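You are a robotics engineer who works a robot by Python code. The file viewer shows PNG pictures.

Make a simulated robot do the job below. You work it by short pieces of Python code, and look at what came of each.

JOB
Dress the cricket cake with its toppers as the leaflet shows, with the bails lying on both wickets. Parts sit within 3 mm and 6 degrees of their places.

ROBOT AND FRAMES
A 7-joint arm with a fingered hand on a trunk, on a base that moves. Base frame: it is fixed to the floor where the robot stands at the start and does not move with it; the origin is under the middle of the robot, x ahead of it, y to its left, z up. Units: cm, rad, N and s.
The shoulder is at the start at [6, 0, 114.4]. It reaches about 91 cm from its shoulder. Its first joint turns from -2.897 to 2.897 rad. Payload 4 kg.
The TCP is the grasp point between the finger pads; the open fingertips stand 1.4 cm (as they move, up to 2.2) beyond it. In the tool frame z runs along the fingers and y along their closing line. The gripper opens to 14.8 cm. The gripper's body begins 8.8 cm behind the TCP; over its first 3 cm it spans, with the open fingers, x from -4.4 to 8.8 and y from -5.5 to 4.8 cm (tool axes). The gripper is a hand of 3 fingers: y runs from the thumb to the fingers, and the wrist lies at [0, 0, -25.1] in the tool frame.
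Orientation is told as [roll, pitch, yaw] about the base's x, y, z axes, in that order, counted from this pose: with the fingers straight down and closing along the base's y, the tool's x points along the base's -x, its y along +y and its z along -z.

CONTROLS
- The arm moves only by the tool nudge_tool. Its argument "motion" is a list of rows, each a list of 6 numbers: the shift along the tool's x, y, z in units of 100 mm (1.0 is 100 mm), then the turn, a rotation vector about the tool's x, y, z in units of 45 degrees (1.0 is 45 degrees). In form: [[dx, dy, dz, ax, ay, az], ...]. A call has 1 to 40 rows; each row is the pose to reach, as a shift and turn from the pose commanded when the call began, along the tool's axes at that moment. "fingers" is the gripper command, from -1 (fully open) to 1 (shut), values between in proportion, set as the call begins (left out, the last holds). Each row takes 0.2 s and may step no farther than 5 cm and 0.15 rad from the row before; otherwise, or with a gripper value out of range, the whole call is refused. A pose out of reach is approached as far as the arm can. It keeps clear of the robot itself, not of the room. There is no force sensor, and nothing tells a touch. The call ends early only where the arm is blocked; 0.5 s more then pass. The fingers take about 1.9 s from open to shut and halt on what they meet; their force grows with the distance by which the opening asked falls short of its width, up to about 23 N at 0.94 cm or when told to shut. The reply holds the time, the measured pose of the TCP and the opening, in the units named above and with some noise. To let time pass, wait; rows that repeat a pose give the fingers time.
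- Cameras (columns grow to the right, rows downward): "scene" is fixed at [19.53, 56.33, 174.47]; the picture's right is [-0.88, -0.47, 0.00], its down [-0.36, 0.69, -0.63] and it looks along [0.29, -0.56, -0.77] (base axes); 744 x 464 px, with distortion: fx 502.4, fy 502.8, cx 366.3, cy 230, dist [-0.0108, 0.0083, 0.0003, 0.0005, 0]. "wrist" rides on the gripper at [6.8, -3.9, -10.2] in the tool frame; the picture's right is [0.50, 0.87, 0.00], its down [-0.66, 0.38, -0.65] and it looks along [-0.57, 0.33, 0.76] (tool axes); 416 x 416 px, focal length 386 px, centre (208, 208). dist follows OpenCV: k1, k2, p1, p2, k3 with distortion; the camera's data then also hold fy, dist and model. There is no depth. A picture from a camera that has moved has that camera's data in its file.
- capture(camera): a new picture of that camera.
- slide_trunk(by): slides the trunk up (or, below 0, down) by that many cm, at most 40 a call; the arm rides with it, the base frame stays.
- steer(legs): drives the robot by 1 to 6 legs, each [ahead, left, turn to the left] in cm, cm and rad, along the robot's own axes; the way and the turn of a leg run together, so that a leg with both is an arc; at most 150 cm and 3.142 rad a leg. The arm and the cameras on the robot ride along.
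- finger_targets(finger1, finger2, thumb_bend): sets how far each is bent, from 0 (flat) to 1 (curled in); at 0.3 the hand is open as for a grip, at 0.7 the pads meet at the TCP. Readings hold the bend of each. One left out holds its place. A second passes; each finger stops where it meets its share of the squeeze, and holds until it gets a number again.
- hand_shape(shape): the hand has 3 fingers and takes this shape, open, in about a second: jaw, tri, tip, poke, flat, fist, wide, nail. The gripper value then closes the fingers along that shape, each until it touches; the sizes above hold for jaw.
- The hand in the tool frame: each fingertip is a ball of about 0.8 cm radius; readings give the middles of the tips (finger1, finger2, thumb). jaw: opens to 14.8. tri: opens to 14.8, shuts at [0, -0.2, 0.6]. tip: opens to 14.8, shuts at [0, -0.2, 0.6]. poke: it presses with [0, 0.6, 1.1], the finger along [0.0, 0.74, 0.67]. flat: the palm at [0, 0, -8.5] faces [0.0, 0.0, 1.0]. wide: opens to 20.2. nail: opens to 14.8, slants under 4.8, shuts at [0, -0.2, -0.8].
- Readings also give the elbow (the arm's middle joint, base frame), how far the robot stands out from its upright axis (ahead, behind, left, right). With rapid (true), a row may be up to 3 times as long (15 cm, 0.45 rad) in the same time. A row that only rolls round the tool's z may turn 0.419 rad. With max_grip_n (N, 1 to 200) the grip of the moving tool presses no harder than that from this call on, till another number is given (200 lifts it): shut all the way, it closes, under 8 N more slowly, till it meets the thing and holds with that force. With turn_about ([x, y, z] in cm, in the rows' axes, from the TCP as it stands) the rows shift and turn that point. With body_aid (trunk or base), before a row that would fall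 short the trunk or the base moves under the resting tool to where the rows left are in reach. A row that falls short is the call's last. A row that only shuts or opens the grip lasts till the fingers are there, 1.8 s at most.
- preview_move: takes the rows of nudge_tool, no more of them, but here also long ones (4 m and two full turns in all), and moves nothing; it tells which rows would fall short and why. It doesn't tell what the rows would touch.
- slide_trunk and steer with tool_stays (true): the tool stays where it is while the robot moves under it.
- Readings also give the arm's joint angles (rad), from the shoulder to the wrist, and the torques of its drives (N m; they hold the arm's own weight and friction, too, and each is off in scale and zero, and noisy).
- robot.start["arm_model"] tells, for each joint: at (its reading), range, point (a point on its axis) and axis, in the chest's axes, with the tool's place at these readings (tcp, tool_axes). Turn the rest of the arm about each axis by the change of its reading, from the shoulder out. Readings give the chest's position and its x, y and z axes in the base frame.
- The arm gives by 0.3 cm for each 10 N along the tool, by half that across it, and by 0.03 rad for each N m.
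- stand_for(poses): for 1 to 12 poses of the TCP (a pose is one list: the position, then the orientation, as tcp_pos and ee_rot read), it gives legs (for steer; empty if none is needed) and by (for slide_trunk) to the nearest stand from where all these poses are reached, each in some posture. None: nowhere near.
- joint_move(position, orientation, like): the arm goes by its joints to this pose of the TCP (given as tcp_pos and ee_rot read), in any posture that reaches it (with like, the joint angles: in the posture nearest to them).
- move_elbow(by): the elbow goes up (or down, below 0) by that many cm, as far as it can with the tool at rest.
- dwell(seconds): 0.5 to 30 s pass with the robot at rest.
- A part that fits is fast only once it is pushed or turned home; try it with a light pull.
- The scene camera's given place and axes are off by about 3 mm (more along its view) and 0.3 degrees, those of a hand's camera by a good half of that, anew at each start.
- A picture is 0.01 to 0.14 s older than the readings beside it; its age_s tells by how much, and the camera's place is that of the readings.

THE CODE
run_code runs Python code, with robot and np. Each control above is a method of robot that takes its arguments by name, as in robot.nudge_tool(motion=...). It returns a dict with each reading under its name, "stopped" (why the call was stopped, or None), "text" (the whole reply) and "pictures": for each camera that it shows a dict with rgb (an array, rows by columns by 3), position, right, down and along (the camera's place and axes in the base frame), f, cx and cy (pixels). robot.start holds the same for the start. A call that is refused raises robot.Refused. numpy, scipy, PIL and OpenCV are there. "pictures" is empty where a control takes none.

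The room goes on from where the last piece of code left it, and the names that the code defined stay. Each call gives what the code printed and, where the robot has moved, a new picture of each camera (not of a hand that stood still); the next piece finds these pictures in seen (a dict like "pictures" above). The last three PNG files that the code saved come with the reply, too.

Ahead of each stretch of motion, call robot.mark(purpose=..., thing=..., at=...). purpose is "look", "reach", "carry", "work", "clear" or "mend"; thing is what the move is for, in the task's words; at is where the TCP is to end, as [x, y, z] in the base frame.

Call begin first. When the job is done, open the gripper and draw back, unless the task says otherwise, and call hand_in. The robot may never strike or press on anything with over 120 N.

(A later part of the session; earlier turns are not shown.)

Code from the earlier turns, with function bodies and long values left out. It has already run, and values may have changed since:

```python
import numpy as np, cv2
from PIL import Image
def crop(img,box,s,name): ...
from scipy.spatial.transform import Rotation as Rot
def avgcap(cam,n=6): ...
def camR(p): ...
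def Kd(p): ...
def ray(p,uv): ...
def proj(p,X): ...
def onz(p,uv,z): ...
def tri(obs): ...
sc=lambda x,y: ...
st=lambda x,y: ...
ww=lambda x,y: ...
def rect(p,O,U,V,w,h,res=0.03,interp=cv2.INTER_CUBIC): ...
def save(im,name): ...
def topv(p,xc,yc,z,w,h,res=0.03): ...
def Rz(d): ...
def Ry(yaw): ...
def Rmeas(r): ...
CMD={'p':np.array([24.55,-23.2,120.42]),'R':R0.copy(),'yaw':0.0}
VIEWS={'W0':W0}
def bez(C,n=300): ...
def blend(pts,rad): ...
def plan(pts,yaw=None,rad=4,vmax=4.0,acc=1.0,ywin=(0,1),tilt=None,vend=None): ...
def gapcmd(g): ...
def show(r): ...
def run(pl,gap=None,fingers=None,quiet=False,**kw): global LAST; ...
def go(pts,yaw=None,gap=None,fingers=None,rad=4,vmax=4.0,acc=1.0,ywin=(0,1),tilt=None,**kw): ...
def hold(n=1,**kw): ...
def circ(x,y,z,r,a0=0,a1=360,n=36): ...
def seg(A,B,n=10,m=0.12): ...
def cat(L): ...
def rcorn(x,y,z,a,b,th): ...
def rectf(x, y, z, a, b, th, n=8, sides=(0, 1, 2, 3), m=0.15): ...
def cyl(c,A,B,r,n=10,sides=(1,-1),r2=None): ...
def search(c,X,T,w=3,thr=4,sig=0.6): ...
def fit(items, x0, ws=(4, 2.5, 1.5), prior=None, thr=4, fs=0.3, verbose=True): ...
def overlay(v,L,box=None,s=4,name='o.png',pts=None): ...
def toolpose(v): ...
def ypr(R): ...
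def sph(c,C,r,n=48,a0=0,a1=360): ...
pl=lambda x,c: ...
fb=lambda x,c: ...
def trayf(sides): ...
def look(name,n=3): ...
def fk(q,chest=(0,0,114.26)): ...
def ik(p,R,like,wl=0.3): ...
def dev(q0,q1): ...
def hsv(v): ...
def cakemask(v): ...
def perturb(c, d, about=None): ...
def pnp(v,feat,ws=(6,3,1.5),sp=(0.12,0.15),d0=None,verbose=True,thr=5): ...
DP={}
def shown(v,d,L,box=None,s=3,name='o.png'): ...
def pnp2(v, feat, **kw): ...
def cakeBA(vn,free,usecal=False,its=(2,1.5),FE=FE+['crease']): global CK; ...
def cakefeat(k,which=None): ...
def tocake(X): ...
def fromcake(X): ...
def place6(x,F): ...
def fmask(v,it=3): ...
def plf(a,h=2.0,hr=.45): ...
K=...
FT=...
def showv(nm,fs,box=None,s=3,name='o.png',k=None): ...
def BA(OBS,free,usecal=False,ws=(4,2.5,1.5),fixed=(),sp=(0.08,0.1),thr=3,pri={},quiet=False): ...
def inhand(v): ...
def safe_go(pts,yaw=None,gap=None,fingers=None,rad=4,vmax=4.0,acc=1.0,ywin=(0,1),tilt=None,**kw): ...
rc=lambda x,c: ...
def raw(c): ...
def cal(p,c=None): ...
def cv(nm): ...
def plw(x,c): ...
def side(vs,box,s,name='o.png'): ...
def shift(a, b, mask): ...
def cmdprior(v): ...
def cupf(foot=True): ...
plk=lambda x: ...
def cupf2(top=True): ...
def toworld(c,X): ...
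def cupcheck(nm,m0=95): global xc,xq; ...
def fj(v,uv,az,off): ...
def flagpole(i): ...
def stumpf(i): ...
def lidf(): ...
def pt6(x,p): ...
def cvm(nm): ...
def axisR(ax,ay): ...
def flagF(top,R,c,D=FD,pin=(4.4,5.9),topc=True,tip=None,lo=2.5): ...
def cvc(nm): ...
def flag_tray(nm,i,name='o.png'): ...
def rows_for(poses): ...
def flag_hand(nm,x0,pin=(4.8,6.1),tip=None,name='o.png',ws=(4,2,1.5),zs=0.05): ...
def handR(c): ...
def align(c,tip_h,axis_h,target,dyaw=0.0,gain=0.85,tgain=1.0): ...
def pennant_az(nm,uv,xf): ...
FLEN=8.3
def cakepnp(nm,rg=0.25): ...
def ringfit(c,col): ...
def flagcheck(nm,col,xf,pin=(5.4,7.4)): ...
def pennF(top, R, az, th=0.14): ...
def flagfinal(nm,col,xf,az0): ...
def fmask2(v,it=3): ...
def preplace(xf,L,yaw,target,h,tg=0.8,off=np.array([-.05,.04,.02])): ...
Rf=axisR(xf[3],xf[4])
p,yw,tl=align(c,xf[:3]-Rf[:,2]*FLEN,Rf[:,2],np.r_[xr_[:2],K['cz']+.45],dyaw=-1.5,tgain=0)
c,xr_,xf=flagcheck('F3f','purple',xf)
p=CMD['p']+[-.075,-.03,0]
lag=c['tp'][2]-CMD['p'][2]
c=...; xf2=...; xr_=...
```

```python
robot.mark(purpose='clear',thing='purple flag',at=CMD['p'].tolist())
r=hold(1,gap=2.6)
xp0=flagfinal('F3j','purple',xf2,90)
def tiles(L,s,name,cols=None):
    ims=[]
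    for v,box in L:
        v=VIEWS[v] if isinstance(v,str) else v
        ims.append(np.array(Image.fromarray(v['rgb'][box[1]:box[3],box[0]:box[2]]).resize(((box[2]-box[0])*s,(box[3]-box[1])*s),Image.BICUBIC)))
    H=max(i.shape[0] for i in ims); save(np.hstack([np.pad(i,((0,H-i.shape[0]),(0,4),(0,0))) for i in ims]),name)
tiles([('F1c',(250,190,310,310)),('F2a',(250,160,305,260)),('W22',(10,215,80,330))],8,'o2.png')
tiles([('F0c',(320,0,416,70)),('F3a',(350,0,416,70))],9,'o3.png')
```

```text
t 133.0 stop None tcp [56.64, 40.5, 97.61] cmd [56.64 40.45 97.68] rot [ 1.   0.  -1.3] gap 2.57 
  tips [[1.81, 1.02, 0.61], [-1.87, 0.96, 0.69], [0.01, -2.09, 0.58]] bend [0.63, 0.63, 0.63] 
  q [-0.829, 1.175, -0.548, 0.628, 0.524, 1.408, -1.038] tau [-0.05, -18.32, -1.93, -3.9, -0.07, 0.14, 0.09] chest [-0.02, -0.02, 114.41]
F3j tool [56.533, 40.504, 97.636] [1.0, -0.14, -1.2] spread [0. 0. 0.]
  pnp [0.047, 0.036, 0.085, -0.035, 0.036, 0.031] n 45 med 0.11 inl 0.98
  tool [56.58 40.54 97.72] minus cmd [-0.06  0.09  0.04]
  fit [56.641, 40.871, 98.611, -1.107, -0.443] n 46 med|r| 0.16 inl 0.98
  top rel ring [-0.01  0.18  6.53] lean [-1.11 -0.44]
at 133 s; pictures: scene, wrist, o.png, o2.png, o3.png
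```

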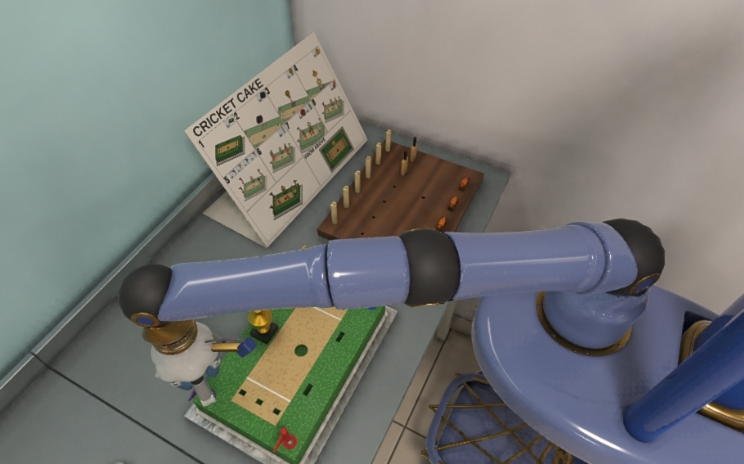

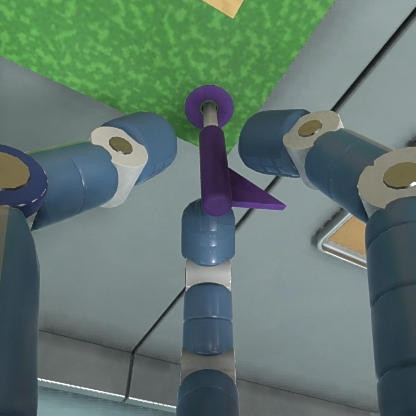

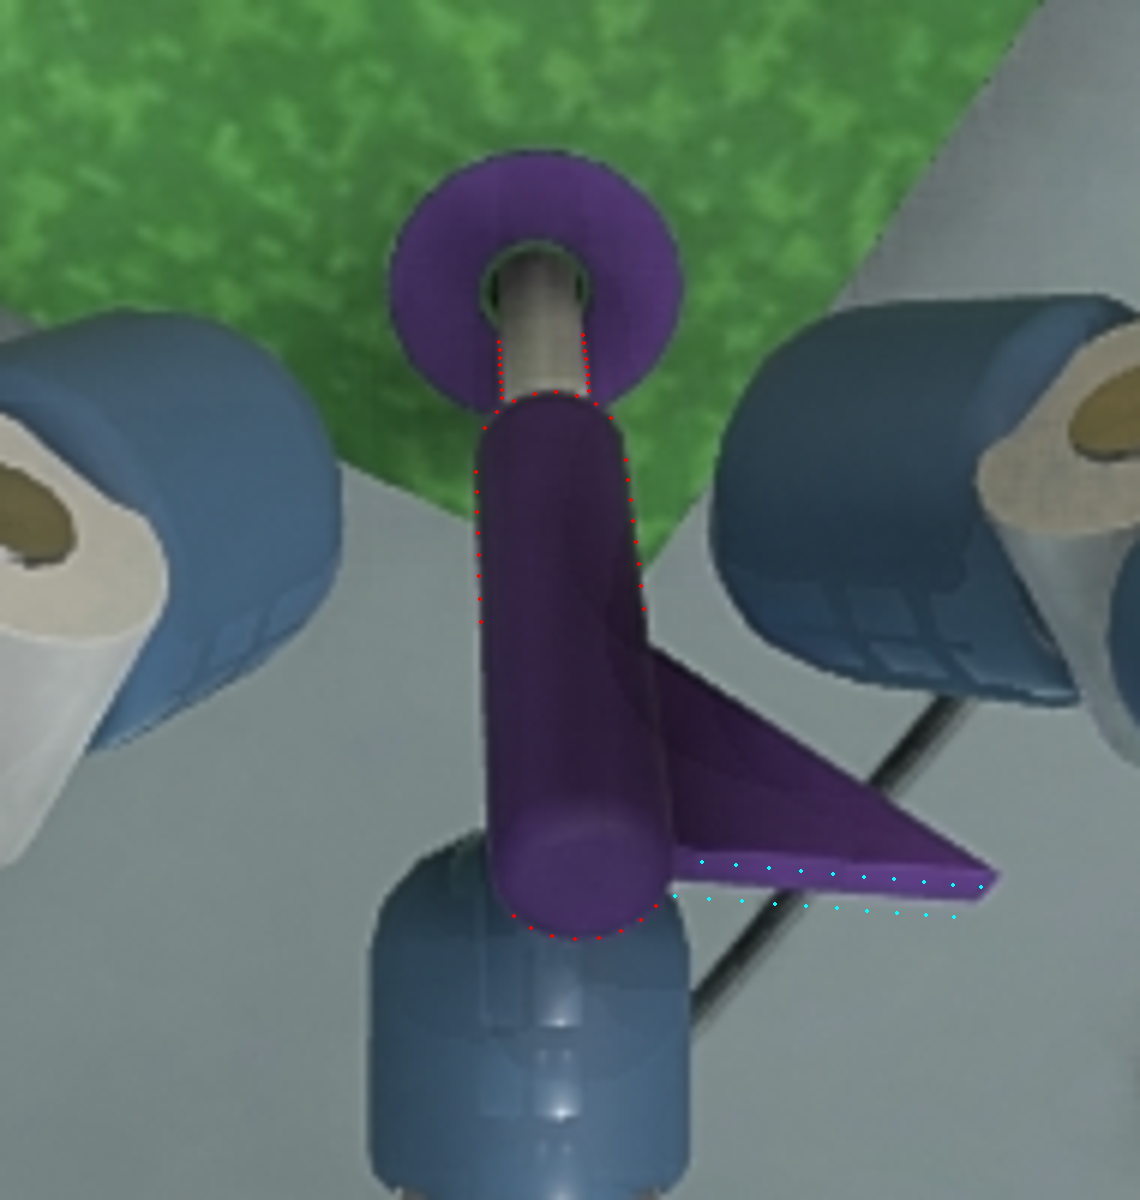

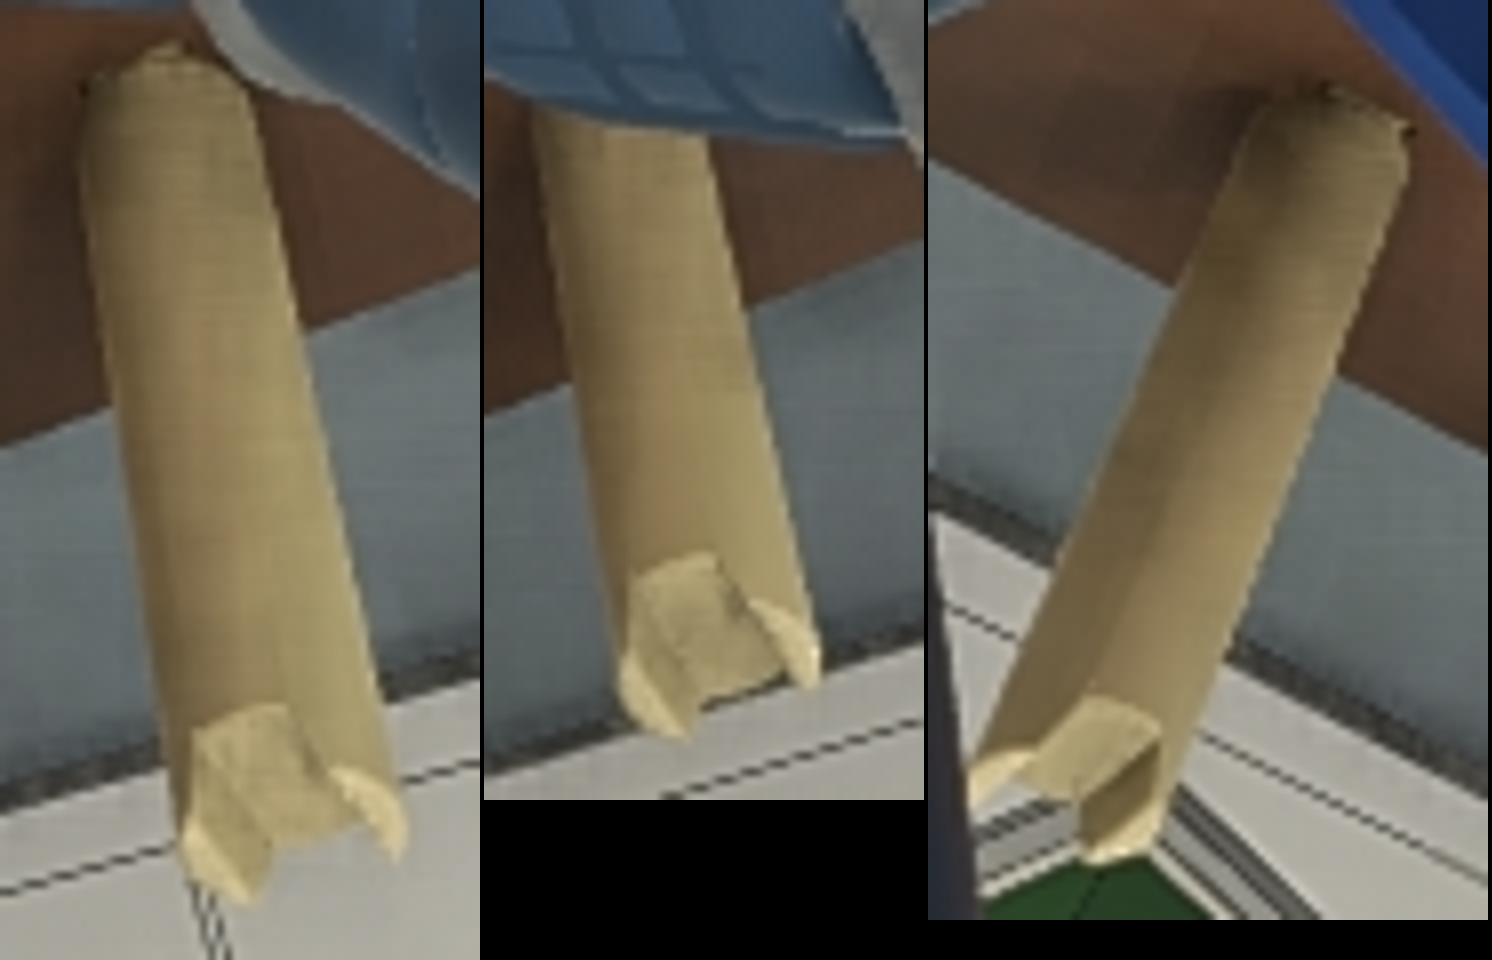

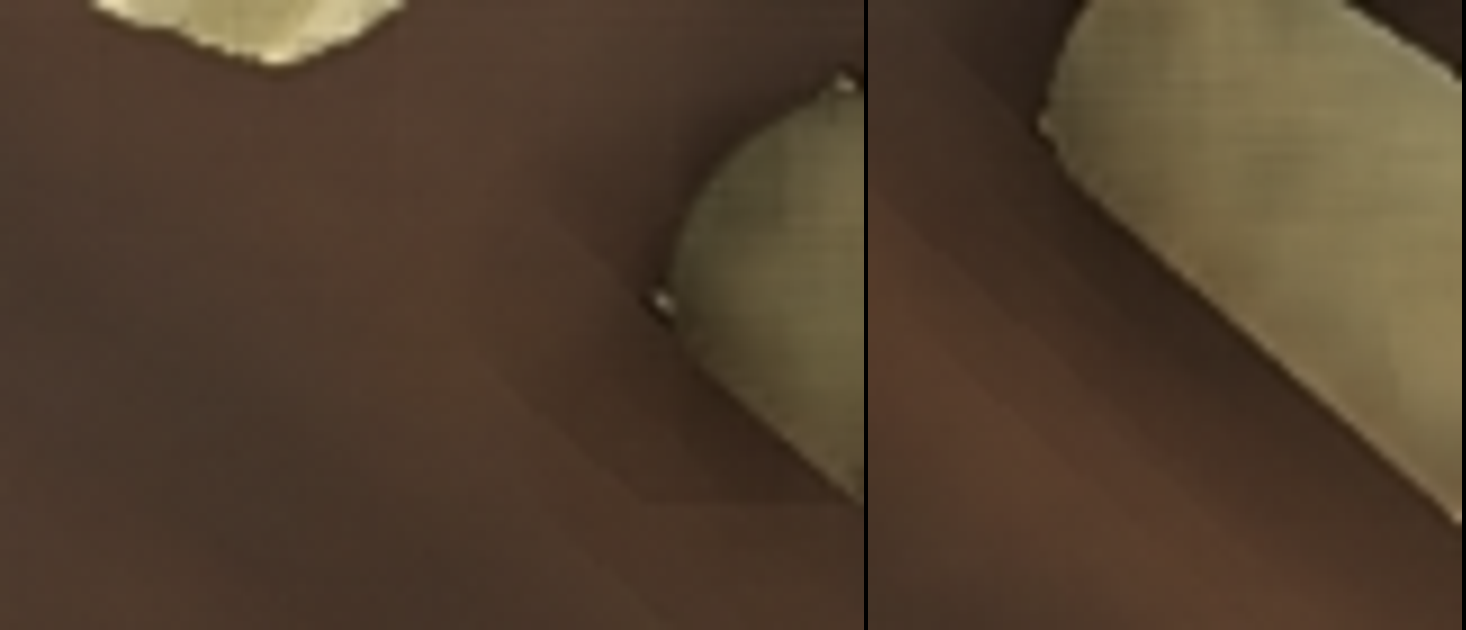

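```python
SD=dict(r=.6,H=5.6,gd=.5,gw=.3,ew=.44,ta=1.0,tb=.7,T=1.8)
def stumpF(o,R,c,D=SD,parts=('side','floor','ears','base'),s0=0.9):
    o=np.array(o,float); d=R[:,2]; cl=R.T@(c['position']-o); az=np.degrees(np.arctan2(cl[1],cl[0])); r=D['r']
    loc=lambda F:(F[0]@R.T+o,F[1]@R.T); L=[]
    if 'side' in parts: L.append(cyl(c,o-d*(D['H']-.3),o-d*s0,r,14))
    if 'base' in parts: L.append(loc(circ(0,0,-D['H'],r,az-60,az+60,8)))
    if 'floor' in parts:
        a=np.degrees(np.arcsin(D['gw']/r))*.75; L+=[loc(circ(0,0,0,r,-a,a,5)),loc(circ(0,0,0,r,180-a,180+a,5))]
    if 'ears' in parts:
        a=np.degrees(np.arccos(D['ew']/r))*.75; xe=np.sqrt(max(r*r-D['ew']**2,1e-4))
        for s in (1,-1): L+=[loc(circ(0,0,D['gd'],r,90*s-a,90*s+a,6)),loc(seg([-xe,s*D['ew'],D['gd']],[xe,s*D['ew'],D['gd']],5,.2))]
    if 'tenon' in parts:
        C=rcorn(0,0,-D['H']-D['T'],D['ta'],D['tb'],0); up=np.array([0,0,D['T']])
        ang=[np.cross(cl[:2],p[:2]-cl[:2]).item()/np.linalg.norm(p[:2]-cl[:2]) for p in C]
        for i in (np.argmax(ang),np.argmin(ang)): L.append(loc(seg(C[i]+up*.12,C[i]+up*.55,6,0)))
    if 'tend' in parts:
        C=rcorn(0,0,-D['H']-D['T'],D['ta'],D['tb'],0)
        for i,n in enumerate([(1,0),(0,1),(-1,0),(0,-1)]):
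            if (cl[:2]-C[i][:2])@n>0.5: L.append(loc(seg(C[i],C[(i+1)%4],5,.2)))
    return cat(L)
for nm in ('F1a','F1c','F2a','F2c'):
    v=VIEWS[nm]; v['mask']=fmask2(v); DP[nm]=pnp(v,FT['tray'](K,0),d0=cmdprior(v),ws=(3,1.5),sp=(.1,.1))
vs=['W22','W23','F1c','F1a','W0']
def sfit(x,c): return stumpF(x[:3],np.eye(3),c,dict(SD,r=x[3],H=x[2]-K['tz'],gd=x[4],ew=x[5]))
x1=fit([(cvm(n),sfit) for n in ['W22','W23','W14','W0']],[58.72,-9.8,93.8,.6,.5,.44],ws=(3,2,1.5))
ims=[]
for n in ['W22','F1c','W23']:
    c=cv(n); u=proj(c,[x1[0],x1[1],91.2]); ims.append(np.array(overlay(c,[sfit(x1,c)],(u[0]-35,u[1]-65,u[0]+35,u[1]+65),7,None)))
H=max(i.shape[0] for i in ims); save(np.hstack([np.pad(i,((0,H-i.shape[0]),(0,4),(0,0))) for i in ims]),'o.png')
```

```text
pnp [0.062, -0.082, 0.027, -0.069, -0.011, 0.037] n 19 med 0.03 inl 0.95
  pnp [-0.031, -0.0, -0.03, 0.026, 0.008, -0.026] n 14 med 0.05 inl 0.79
  pnp [-0.008, 0.023, -0.036, 0.1, 0.006, -0.071] n 16 med 0.11 inl 0.88
  pnp [-0.029, -0.0, -0.029, 0.01, 0.008, -0.01] n 12 med 0.07 inl 0.92
  fit [58.704, -9.749, 93.903, 0.623, 0.368, 0.456] n 191 med|r| 0.27 inl 0.73
at 133 s; pictures: o.png
```

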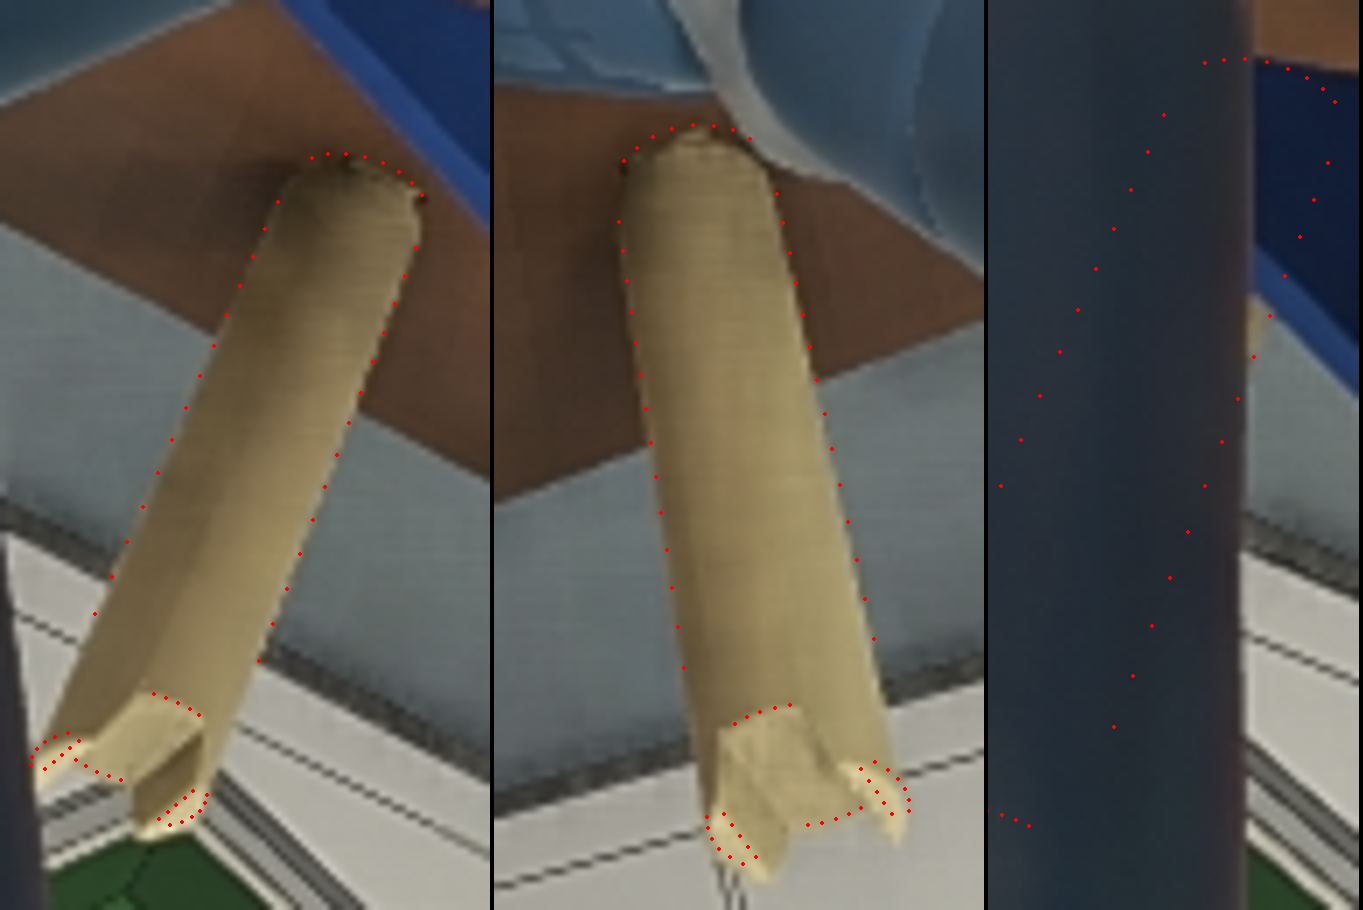

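```python
def sfit(x,c): return stumpF(x[:3],axisR(x[7],x[8]),c,dict(SD,r=x[3],H=x[6],gd=x[4],ew=x[5]))
x1=fit([(cvm(n),sfit) for n in ['W22','F1c','W0','F1a']],[58.72,-9.75,93.9,.61,.55,.44,5.5,0,0],ws=(2,1.5,1.2))
x2=fit([(cvm(n),sfit) for n in ['W14','F2c','W0','F2a']],[58.72,-15.15,93.9,.61,.55,.44,5.5,0,0],ws=(2,1.5,1.2))
def multi(names,fn,ctr,hw=(35,65),s=7,name='o.png'):
    ims=[]
    for n in names:
        c=cv(n); u=proj(c,ctr); ims.append(np.array(overlay(c,fn(c),(u[0]-hw[0],u[1]-hw[1],u[0]+hw[0],u[1]+hw[1]),s,None)))
    H=max(i.shape[0] for i in ims); save(np.hstack([np.pad(i,((0,H-i.shape[0]),(0,4),(0,0))) for i in ims]),name)
multi(['W22','F1c','F1a'],lambda c:[sfit(x1,c)],[x1[0],x1[1],91.2])
```

```text
fit [58.671, -9.745, 93.959, 0.617, 0.408, 0.398, 5.469, -0.163, -0.026] n 263 med|r| 0.22 inl 0.89
  fit [58.7, -15.136, 93.933, 0.624, 0.399, 0.394, 5.567, -0.152, -0.379] n 262 med|r| 0.23 inl 0.85
at 133 s; pictures: o.png
```

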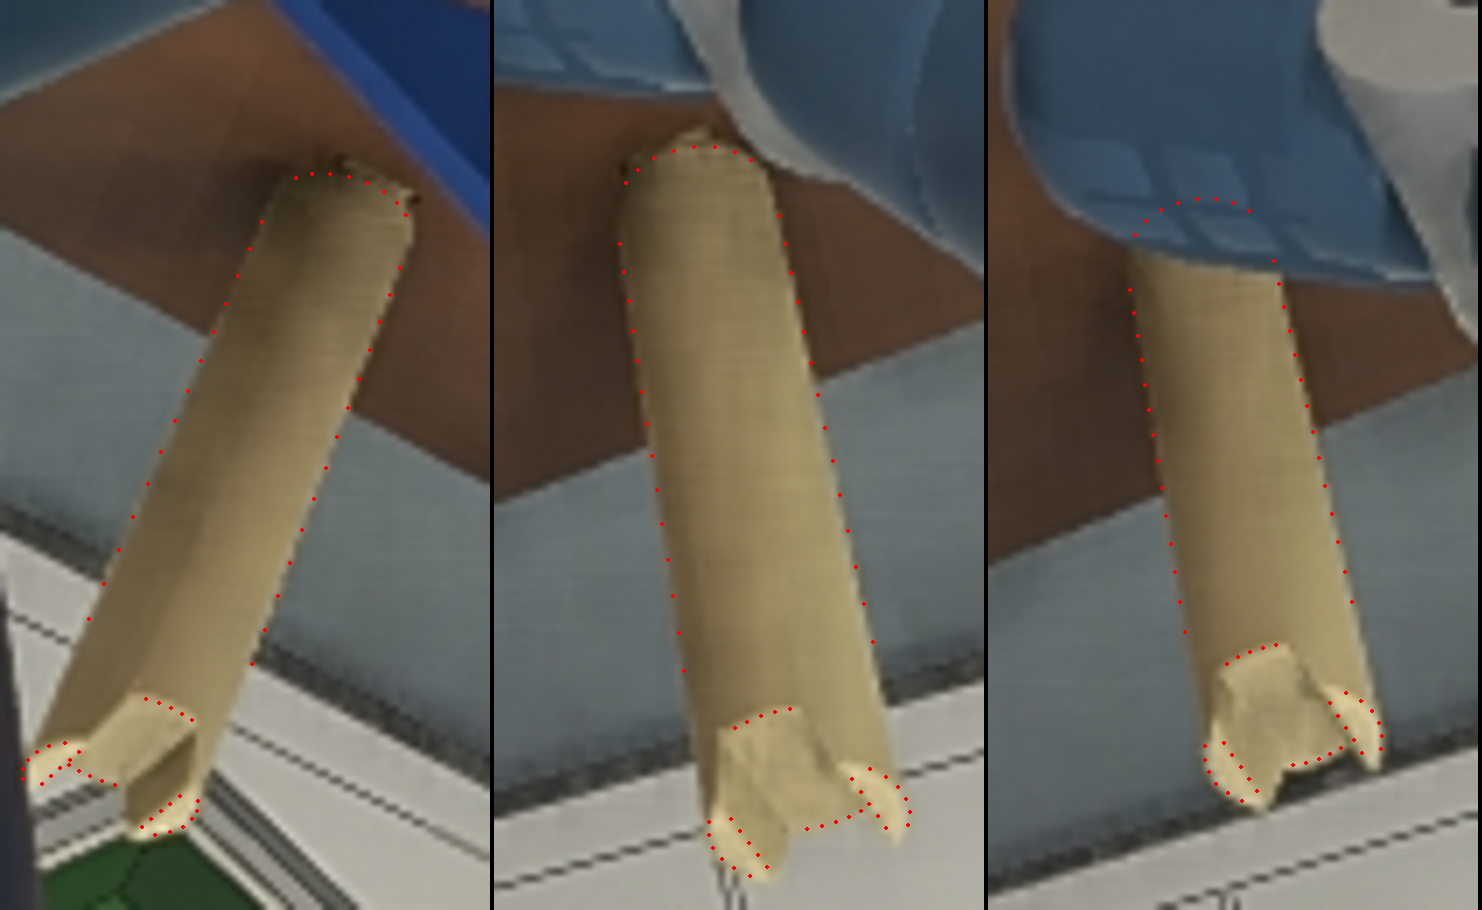

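```python
SD.update(r=.615,H=5.5,gd=.41,ew=.4,gw=.33)
SX=58.7; SY=lambda i:-4.35-5.4*i
def stump_tray(nm,i):
    c=cvc(nm); fn=lambda x,c: stumpF([x[0],x[1],93.95],Rz(x[2])@axisR(x[3],x[4]),c)
    x=fit([(c,fn)],[SX,SY(i),0,0,0],ws=(5,2.5,1.5),prior=lambda x:[x[2]*.1,x[3]*.5,x[4]*.5])
    overlay(c,[fn(x,c)],(140,30,280,200),7,'o.png'); return x
robot.mark(purpose='reach',thing='stump',at=[SX,SY(0),93.85])
p=CMD['p']
r=safe_go([[p[0],p[1],102.3],[50,28,104],[SX,SY(0)-.04,103],[SX,SY(0)-.04,96.8]],yaw=-90,tilt=[0,0,0],rad=[2.2,6,4.5],ywin=(.1,.9))
look('T0a'); x=stump_tray('T0a',0)
```

```text
t 137.5 stop None tcp [58.64, -4.47, 96.76] cmd [58.7  -4.39 96.8 ] rot [ -0.2   0.1 -90.1] gap 2.58 
  tips [[1.81, 1.02, 0.61], [-1.87, 0.96, 0.69], [0.01, -2.09, 0.58]] bend [0.63, 0.63, 0.63] 
  q [-0.489, 0.92, -0.939, 1.491, 0.785, 1.141, -0.599] tau [0.05, -13.94, -4.88, -2.81, 0.1, 0.06, 0.0] chest [-0.02, -0.0, 114.5]
T0a tool [58.758, -4.307, 96.709] [-0.21, 0.23, -90.04] spread [0. 0. 0.]
  fit [58.721, -4.324, -1.395, -0.165, -0.056] n 71 med|r| 0.12 inl 0.9
at 137 s; pictures: scene, wrist, o.png
```

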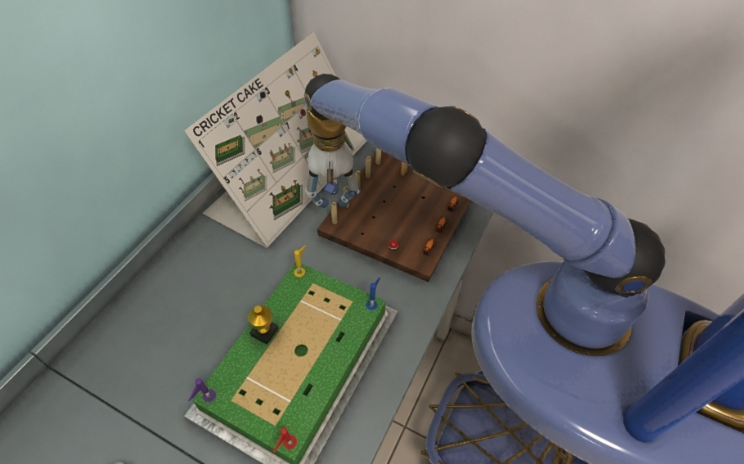

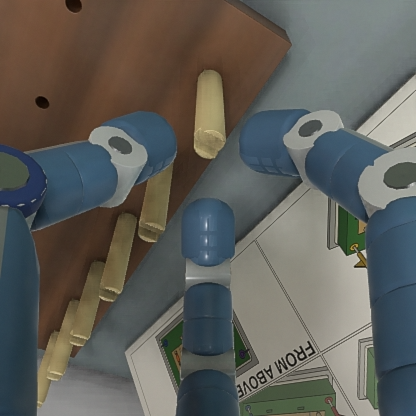

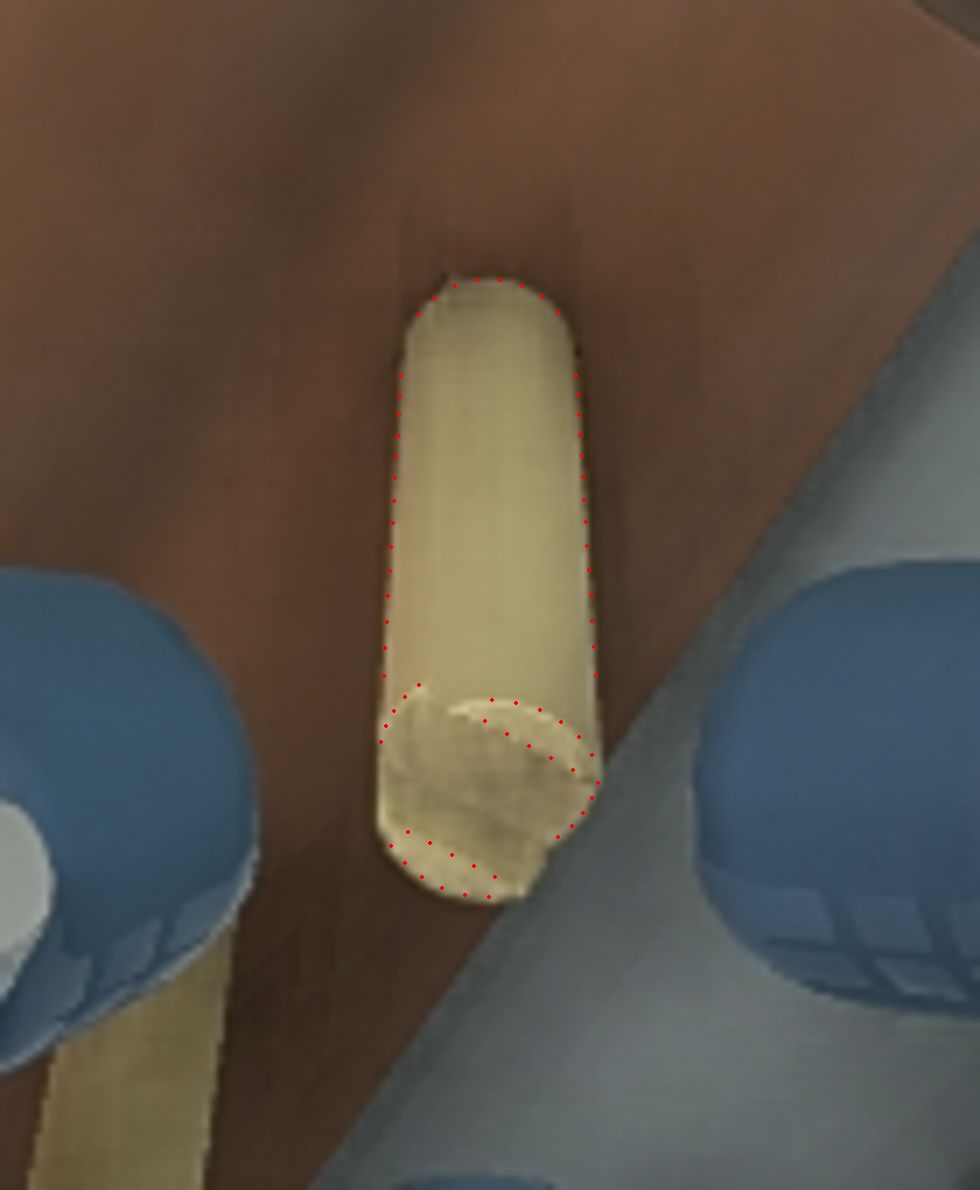

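```python
SD.update(gd=.44)
def Rst(x): return axisR(x[3],x[4])@Rz(90+x[5])
def stump_hand(nm,x0,parts=('side','floor','ears','base'),ws=(4,2,1.5),z0=None,zs=.05,name='o.png',D=None):
    h=cal(inhand(VIEWS[nm])); h['done']=True; h['mask']=fmask2(h,2); z0=x0[2] if z0 is None else z0
    fn=lambda x,c: stumpF(x[:3],Rst(x),c,D or SD,parts=parts,s0=3.2)
    x=fit([(h,fn)],x0,ws=ws,prior=lambda x:[(x[2]-z0)/zs*.3,x[5]*.05],thr=2.5)
    overlay(h,[fn(x,h)],(150,55,270,220),8,name); return x
r=safe_go([[x[0],x[1]+.04,93.85]],acc=0.5,quiet=True)
r=hold(1,fingers=1.0,max_grip_n=12)
look('T0c'); xs=stump_hand('T0c',[0.05,0,0.14,0,0,0])
```

```text
t 140.2 stop None tcp [58.67, -4.31, 93.75] cmd [58.72 -4.28 93.85] rot [ -0.2   0.1 -90.1] gap 0.99 
  tips [[0.95, 0.6, 0.5], [-0.9, 0.59, 0.47], [-0.02, -1.27, 0.5]] bend [0.69, 0.69, 0.67] 
  q [-0.475, 0.956, -0.899, 1.508, 0.812, 1.082, -0.614] tau [-0.03, -14.26, -5.43, -3.07, 0.0, 0.12, 0.04] chest [-0.02, -0.0, 114.5]
T0c tool [58.63, -4.198, 93.797] [-0.2, 0.25, -90.12] spread [0. 0. 0.]
  fit [-0.051, -0.103, 0.15, 1.412, -1.491, 1.36] n 61 med|r| 0.13 inl 0.92
at 140 s; pictures: scene, wrist, o.png
```

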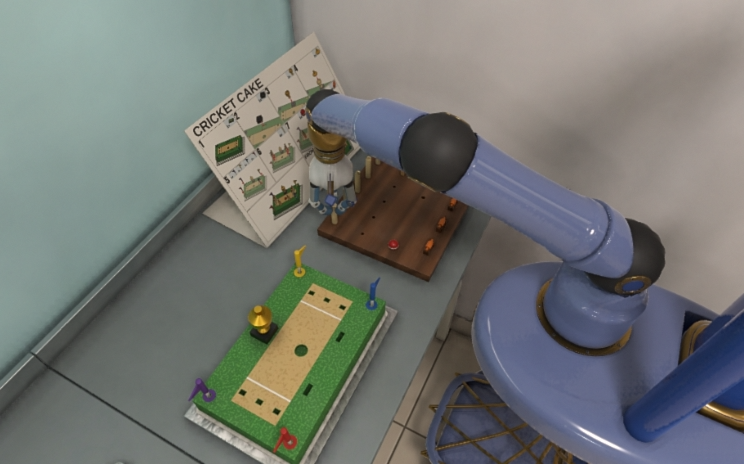

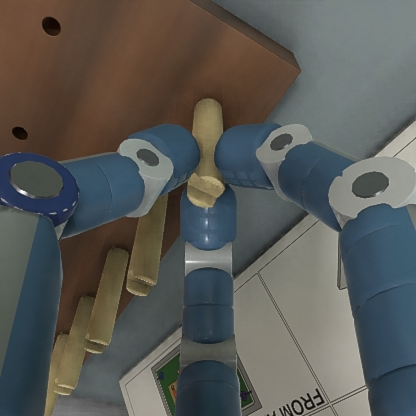

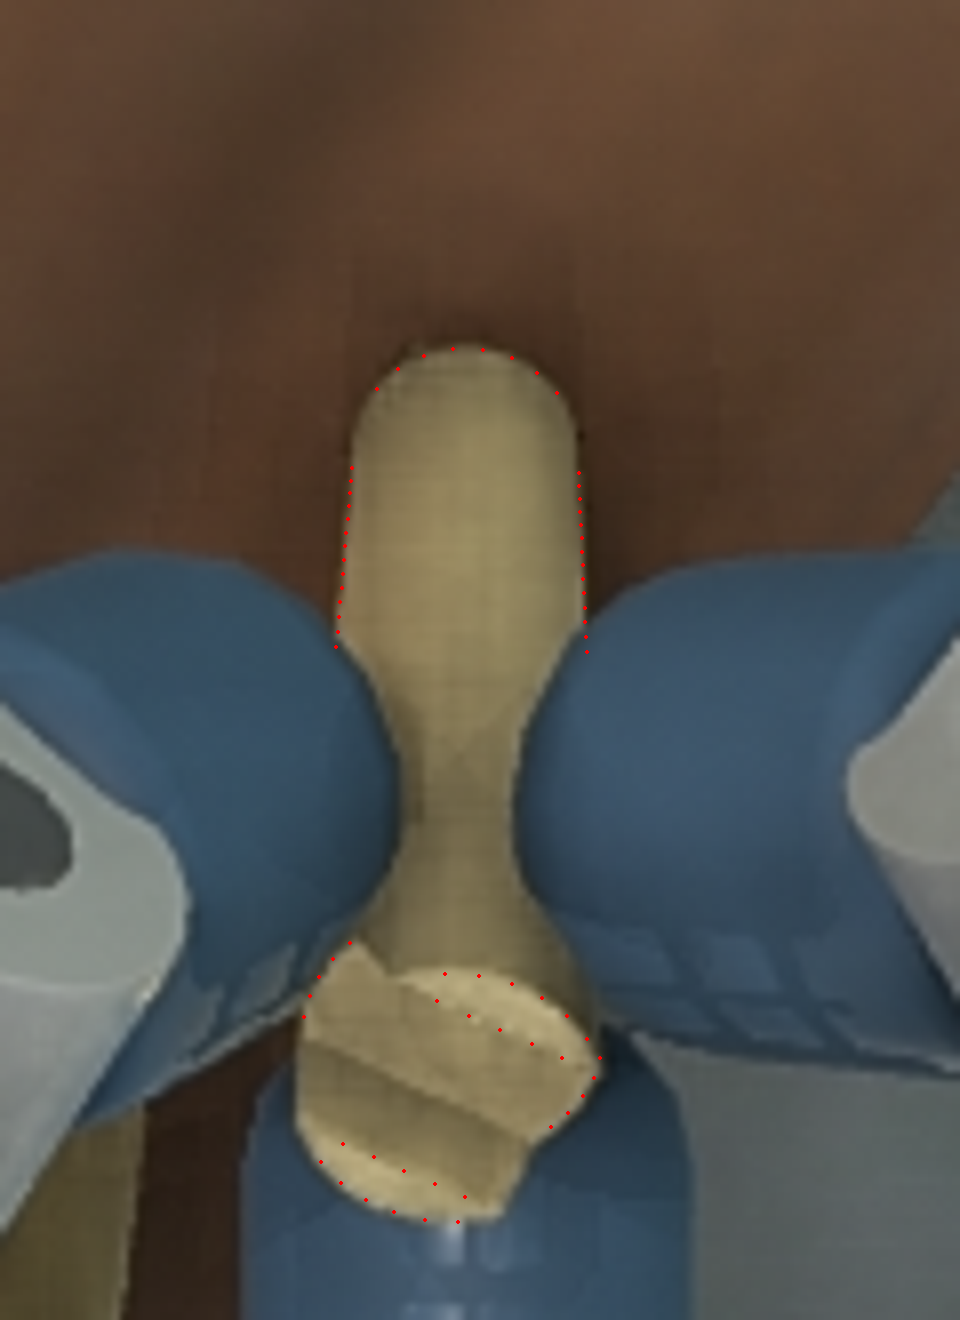

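```python
SLEN=7.5
HOLE=lambda i,j: fromcake([3.4*i,11*j,0])
def preplace2(o,a,L,yaw,target,h,tg=0.8,off=np.array([-.05,.04,.02])):
    aw=Rz(yaw)@a; w=np.cross(aw,[0,0,1.])*tg
    if np.linalg.norm(w)<np.radians(.6): w=np.zeros(3)
    tip=Rot.from_rotvec(w).as_matrix()@Rz(yaw)@(o-a*L)
    return np.array(target)+[0,0,h]-tip-off,w
q,w=preplace2(xs[:3],Rst(xs)[:,2],SLEN,-90,HOLE(1,1),1.3,tg=.7); print(q,np.degrees(w))
robot.mark(purpose='carry',thing='stump',at=[q[0],q[1],97.5])
p=CMD['p']
r=safe_go([[p[0],p[1],102.5],[49.5,9,103],[48.8,29,103],[q[0],q[1],102.5],q],tilt=w,rad=[4.5,6,5,1.6],ywin=(.15,.9))
look('T0d'); c=cakepnp('T0d'); xs=stump_hand('T0d',xs,name='o2.png')
overlay(c,[cakefeat(K,['holes'])],(170,50,250,130),14,'o.png')
```

```text
[ 52.15  37.66 100.7 ] [ 1.04  0.99 -0.  ]
t 144.0 stop None tcp [52.22, 37.7, 100.63] cmd [ 52.15  37.66 100.7 ] rot [ -1.1   1.  -90. ] gap 1.0 
  tips [[0.98, 0.44, 0.46], [-0.9, 0.5, 0.48], [-0.02, -1.27, 0.5]] bend [0.69, 0.69, 0.67] 
  q [-1.091, 1.044, -0.941, 1.051, 0.812, 1.389, 0.291] tau [-0.34, -16.75, -4.65, -3.06, 0.15, 0.09, -0.01] chest [-0.05, 0.02, 114.39]
T0d tool [52.147, 37.78, 100.687] [-0.99, 1.01, -89.97] spread [0. 0. 0.]
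  pnp [0.005, -0.073, 0.047, -0.028, 0.143, 0.021] n 180 med 0.17 inl 0.87
  tool [ 52.15  37.71 100.73] minus cmd [0.   0.05 0.03]
  fit [-0.085, -0.14, 0.231, 1.82, -0.664, 0.449] n 62 med|r| 0.14 inl 0.89
at 144 s; pictures: scene, wrist, o2.png, o.png
```

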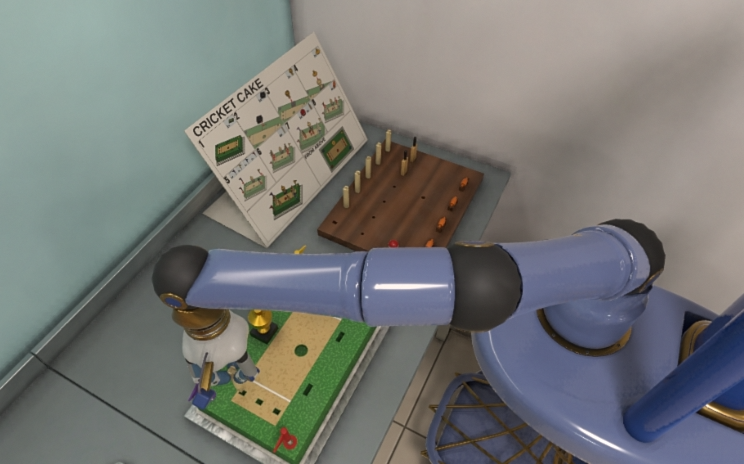

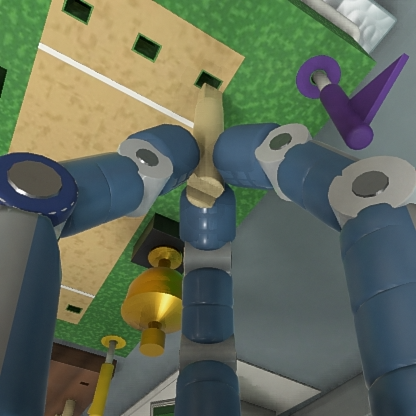

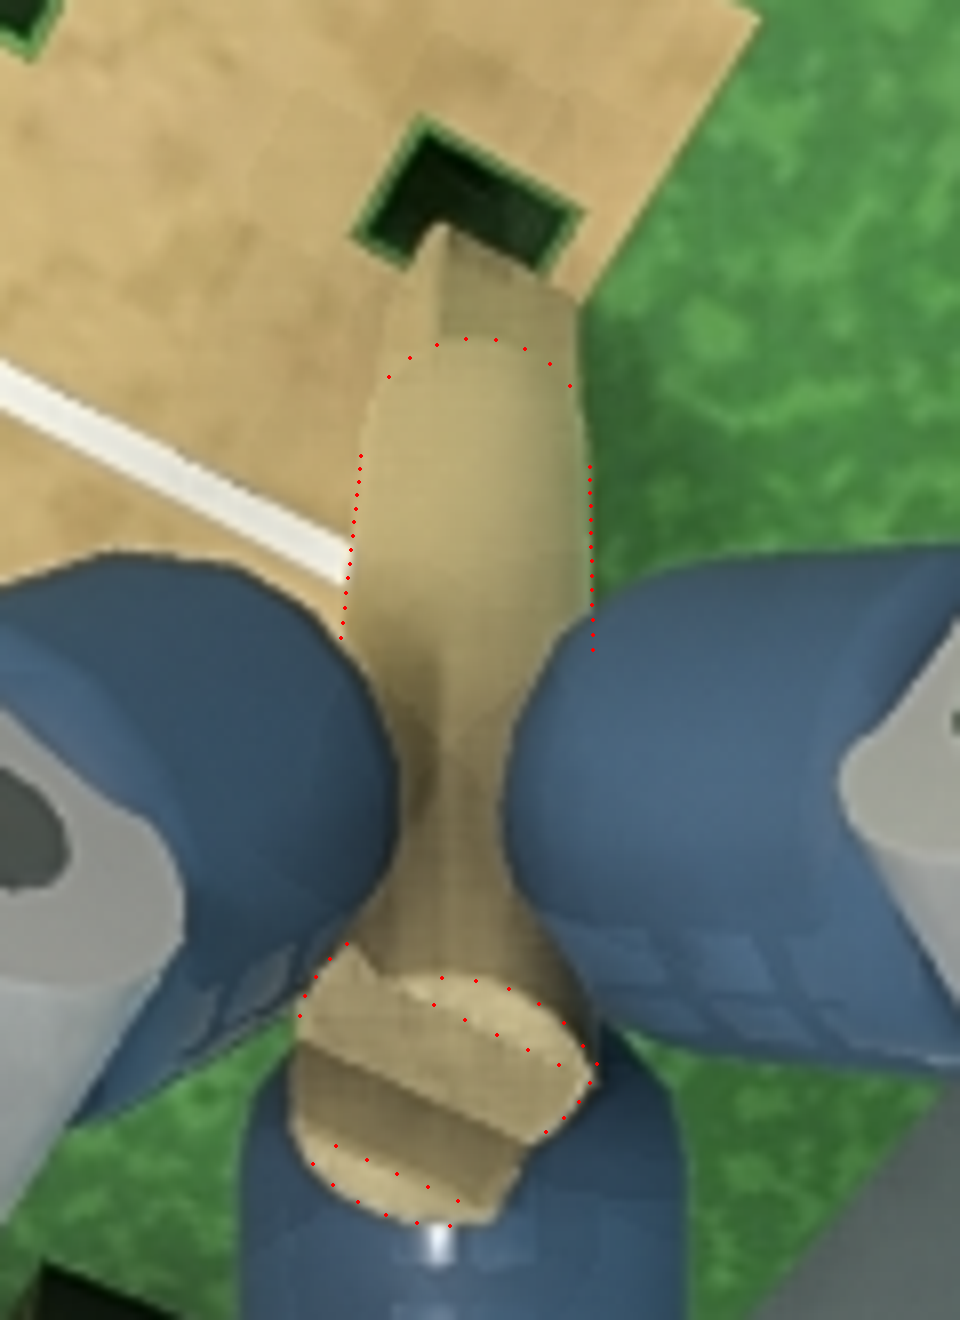

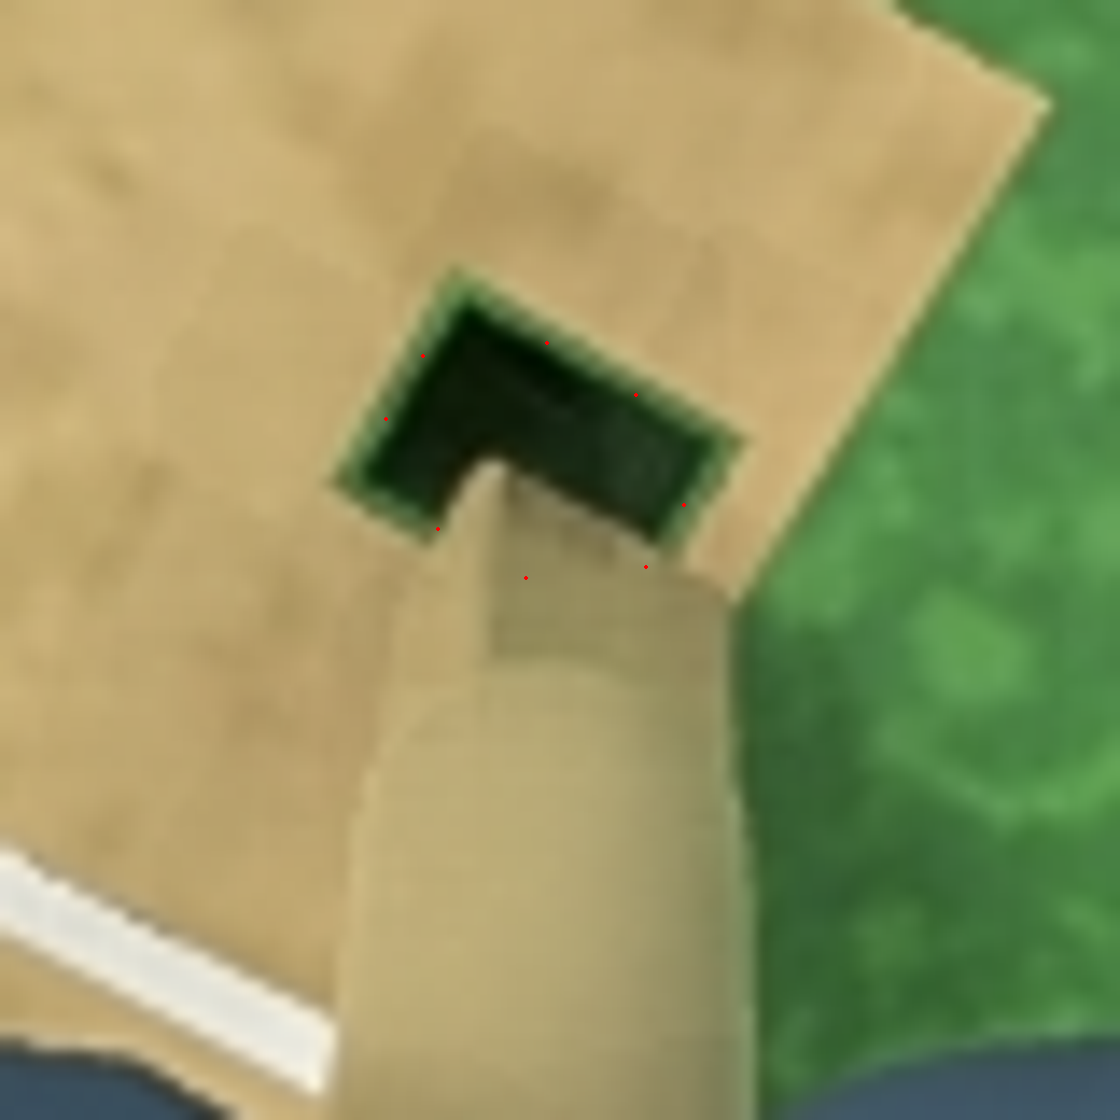

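```python
import inspect
c=cv('T0d')
print(xs)
SD['T']=2.0
Hh=handR(c)
def st_world(c,x): 
    return toworld(c,x[:3]), handR(c)@Rst(x)
o,Rw=st_world(c,xs)
F=stumpF(o,Rw,c,parts=('side','base','tenon','tend','floor','ears'),s0=3.2)
q=HOLE(1,1)
hole=rectf(q[0],q[1],K['cz'],K['ha'],K['hb'],K['th']) if True else None
overlay(c,[F,hole],(175,50,245,130),12,'o.png')
crop(c['rgb'],(175,50,245,130),12,'p.png')
crop(c['rgb'],(0,0,416,416),2,'q.png')
print(o,Rw[:,2],q, o-Rw[:,2]*7.5)
```

```text
[-0.09 -0.14  0.23  1.82 -0.66  0.45]
[ 52.02  37.79 100.97] [-0.01 -0.01  1.  ] [52.06 37.69 92.08] [52.11 37.83 93.47]
at 144 s; pictures: o.png, p.png, q.png
```

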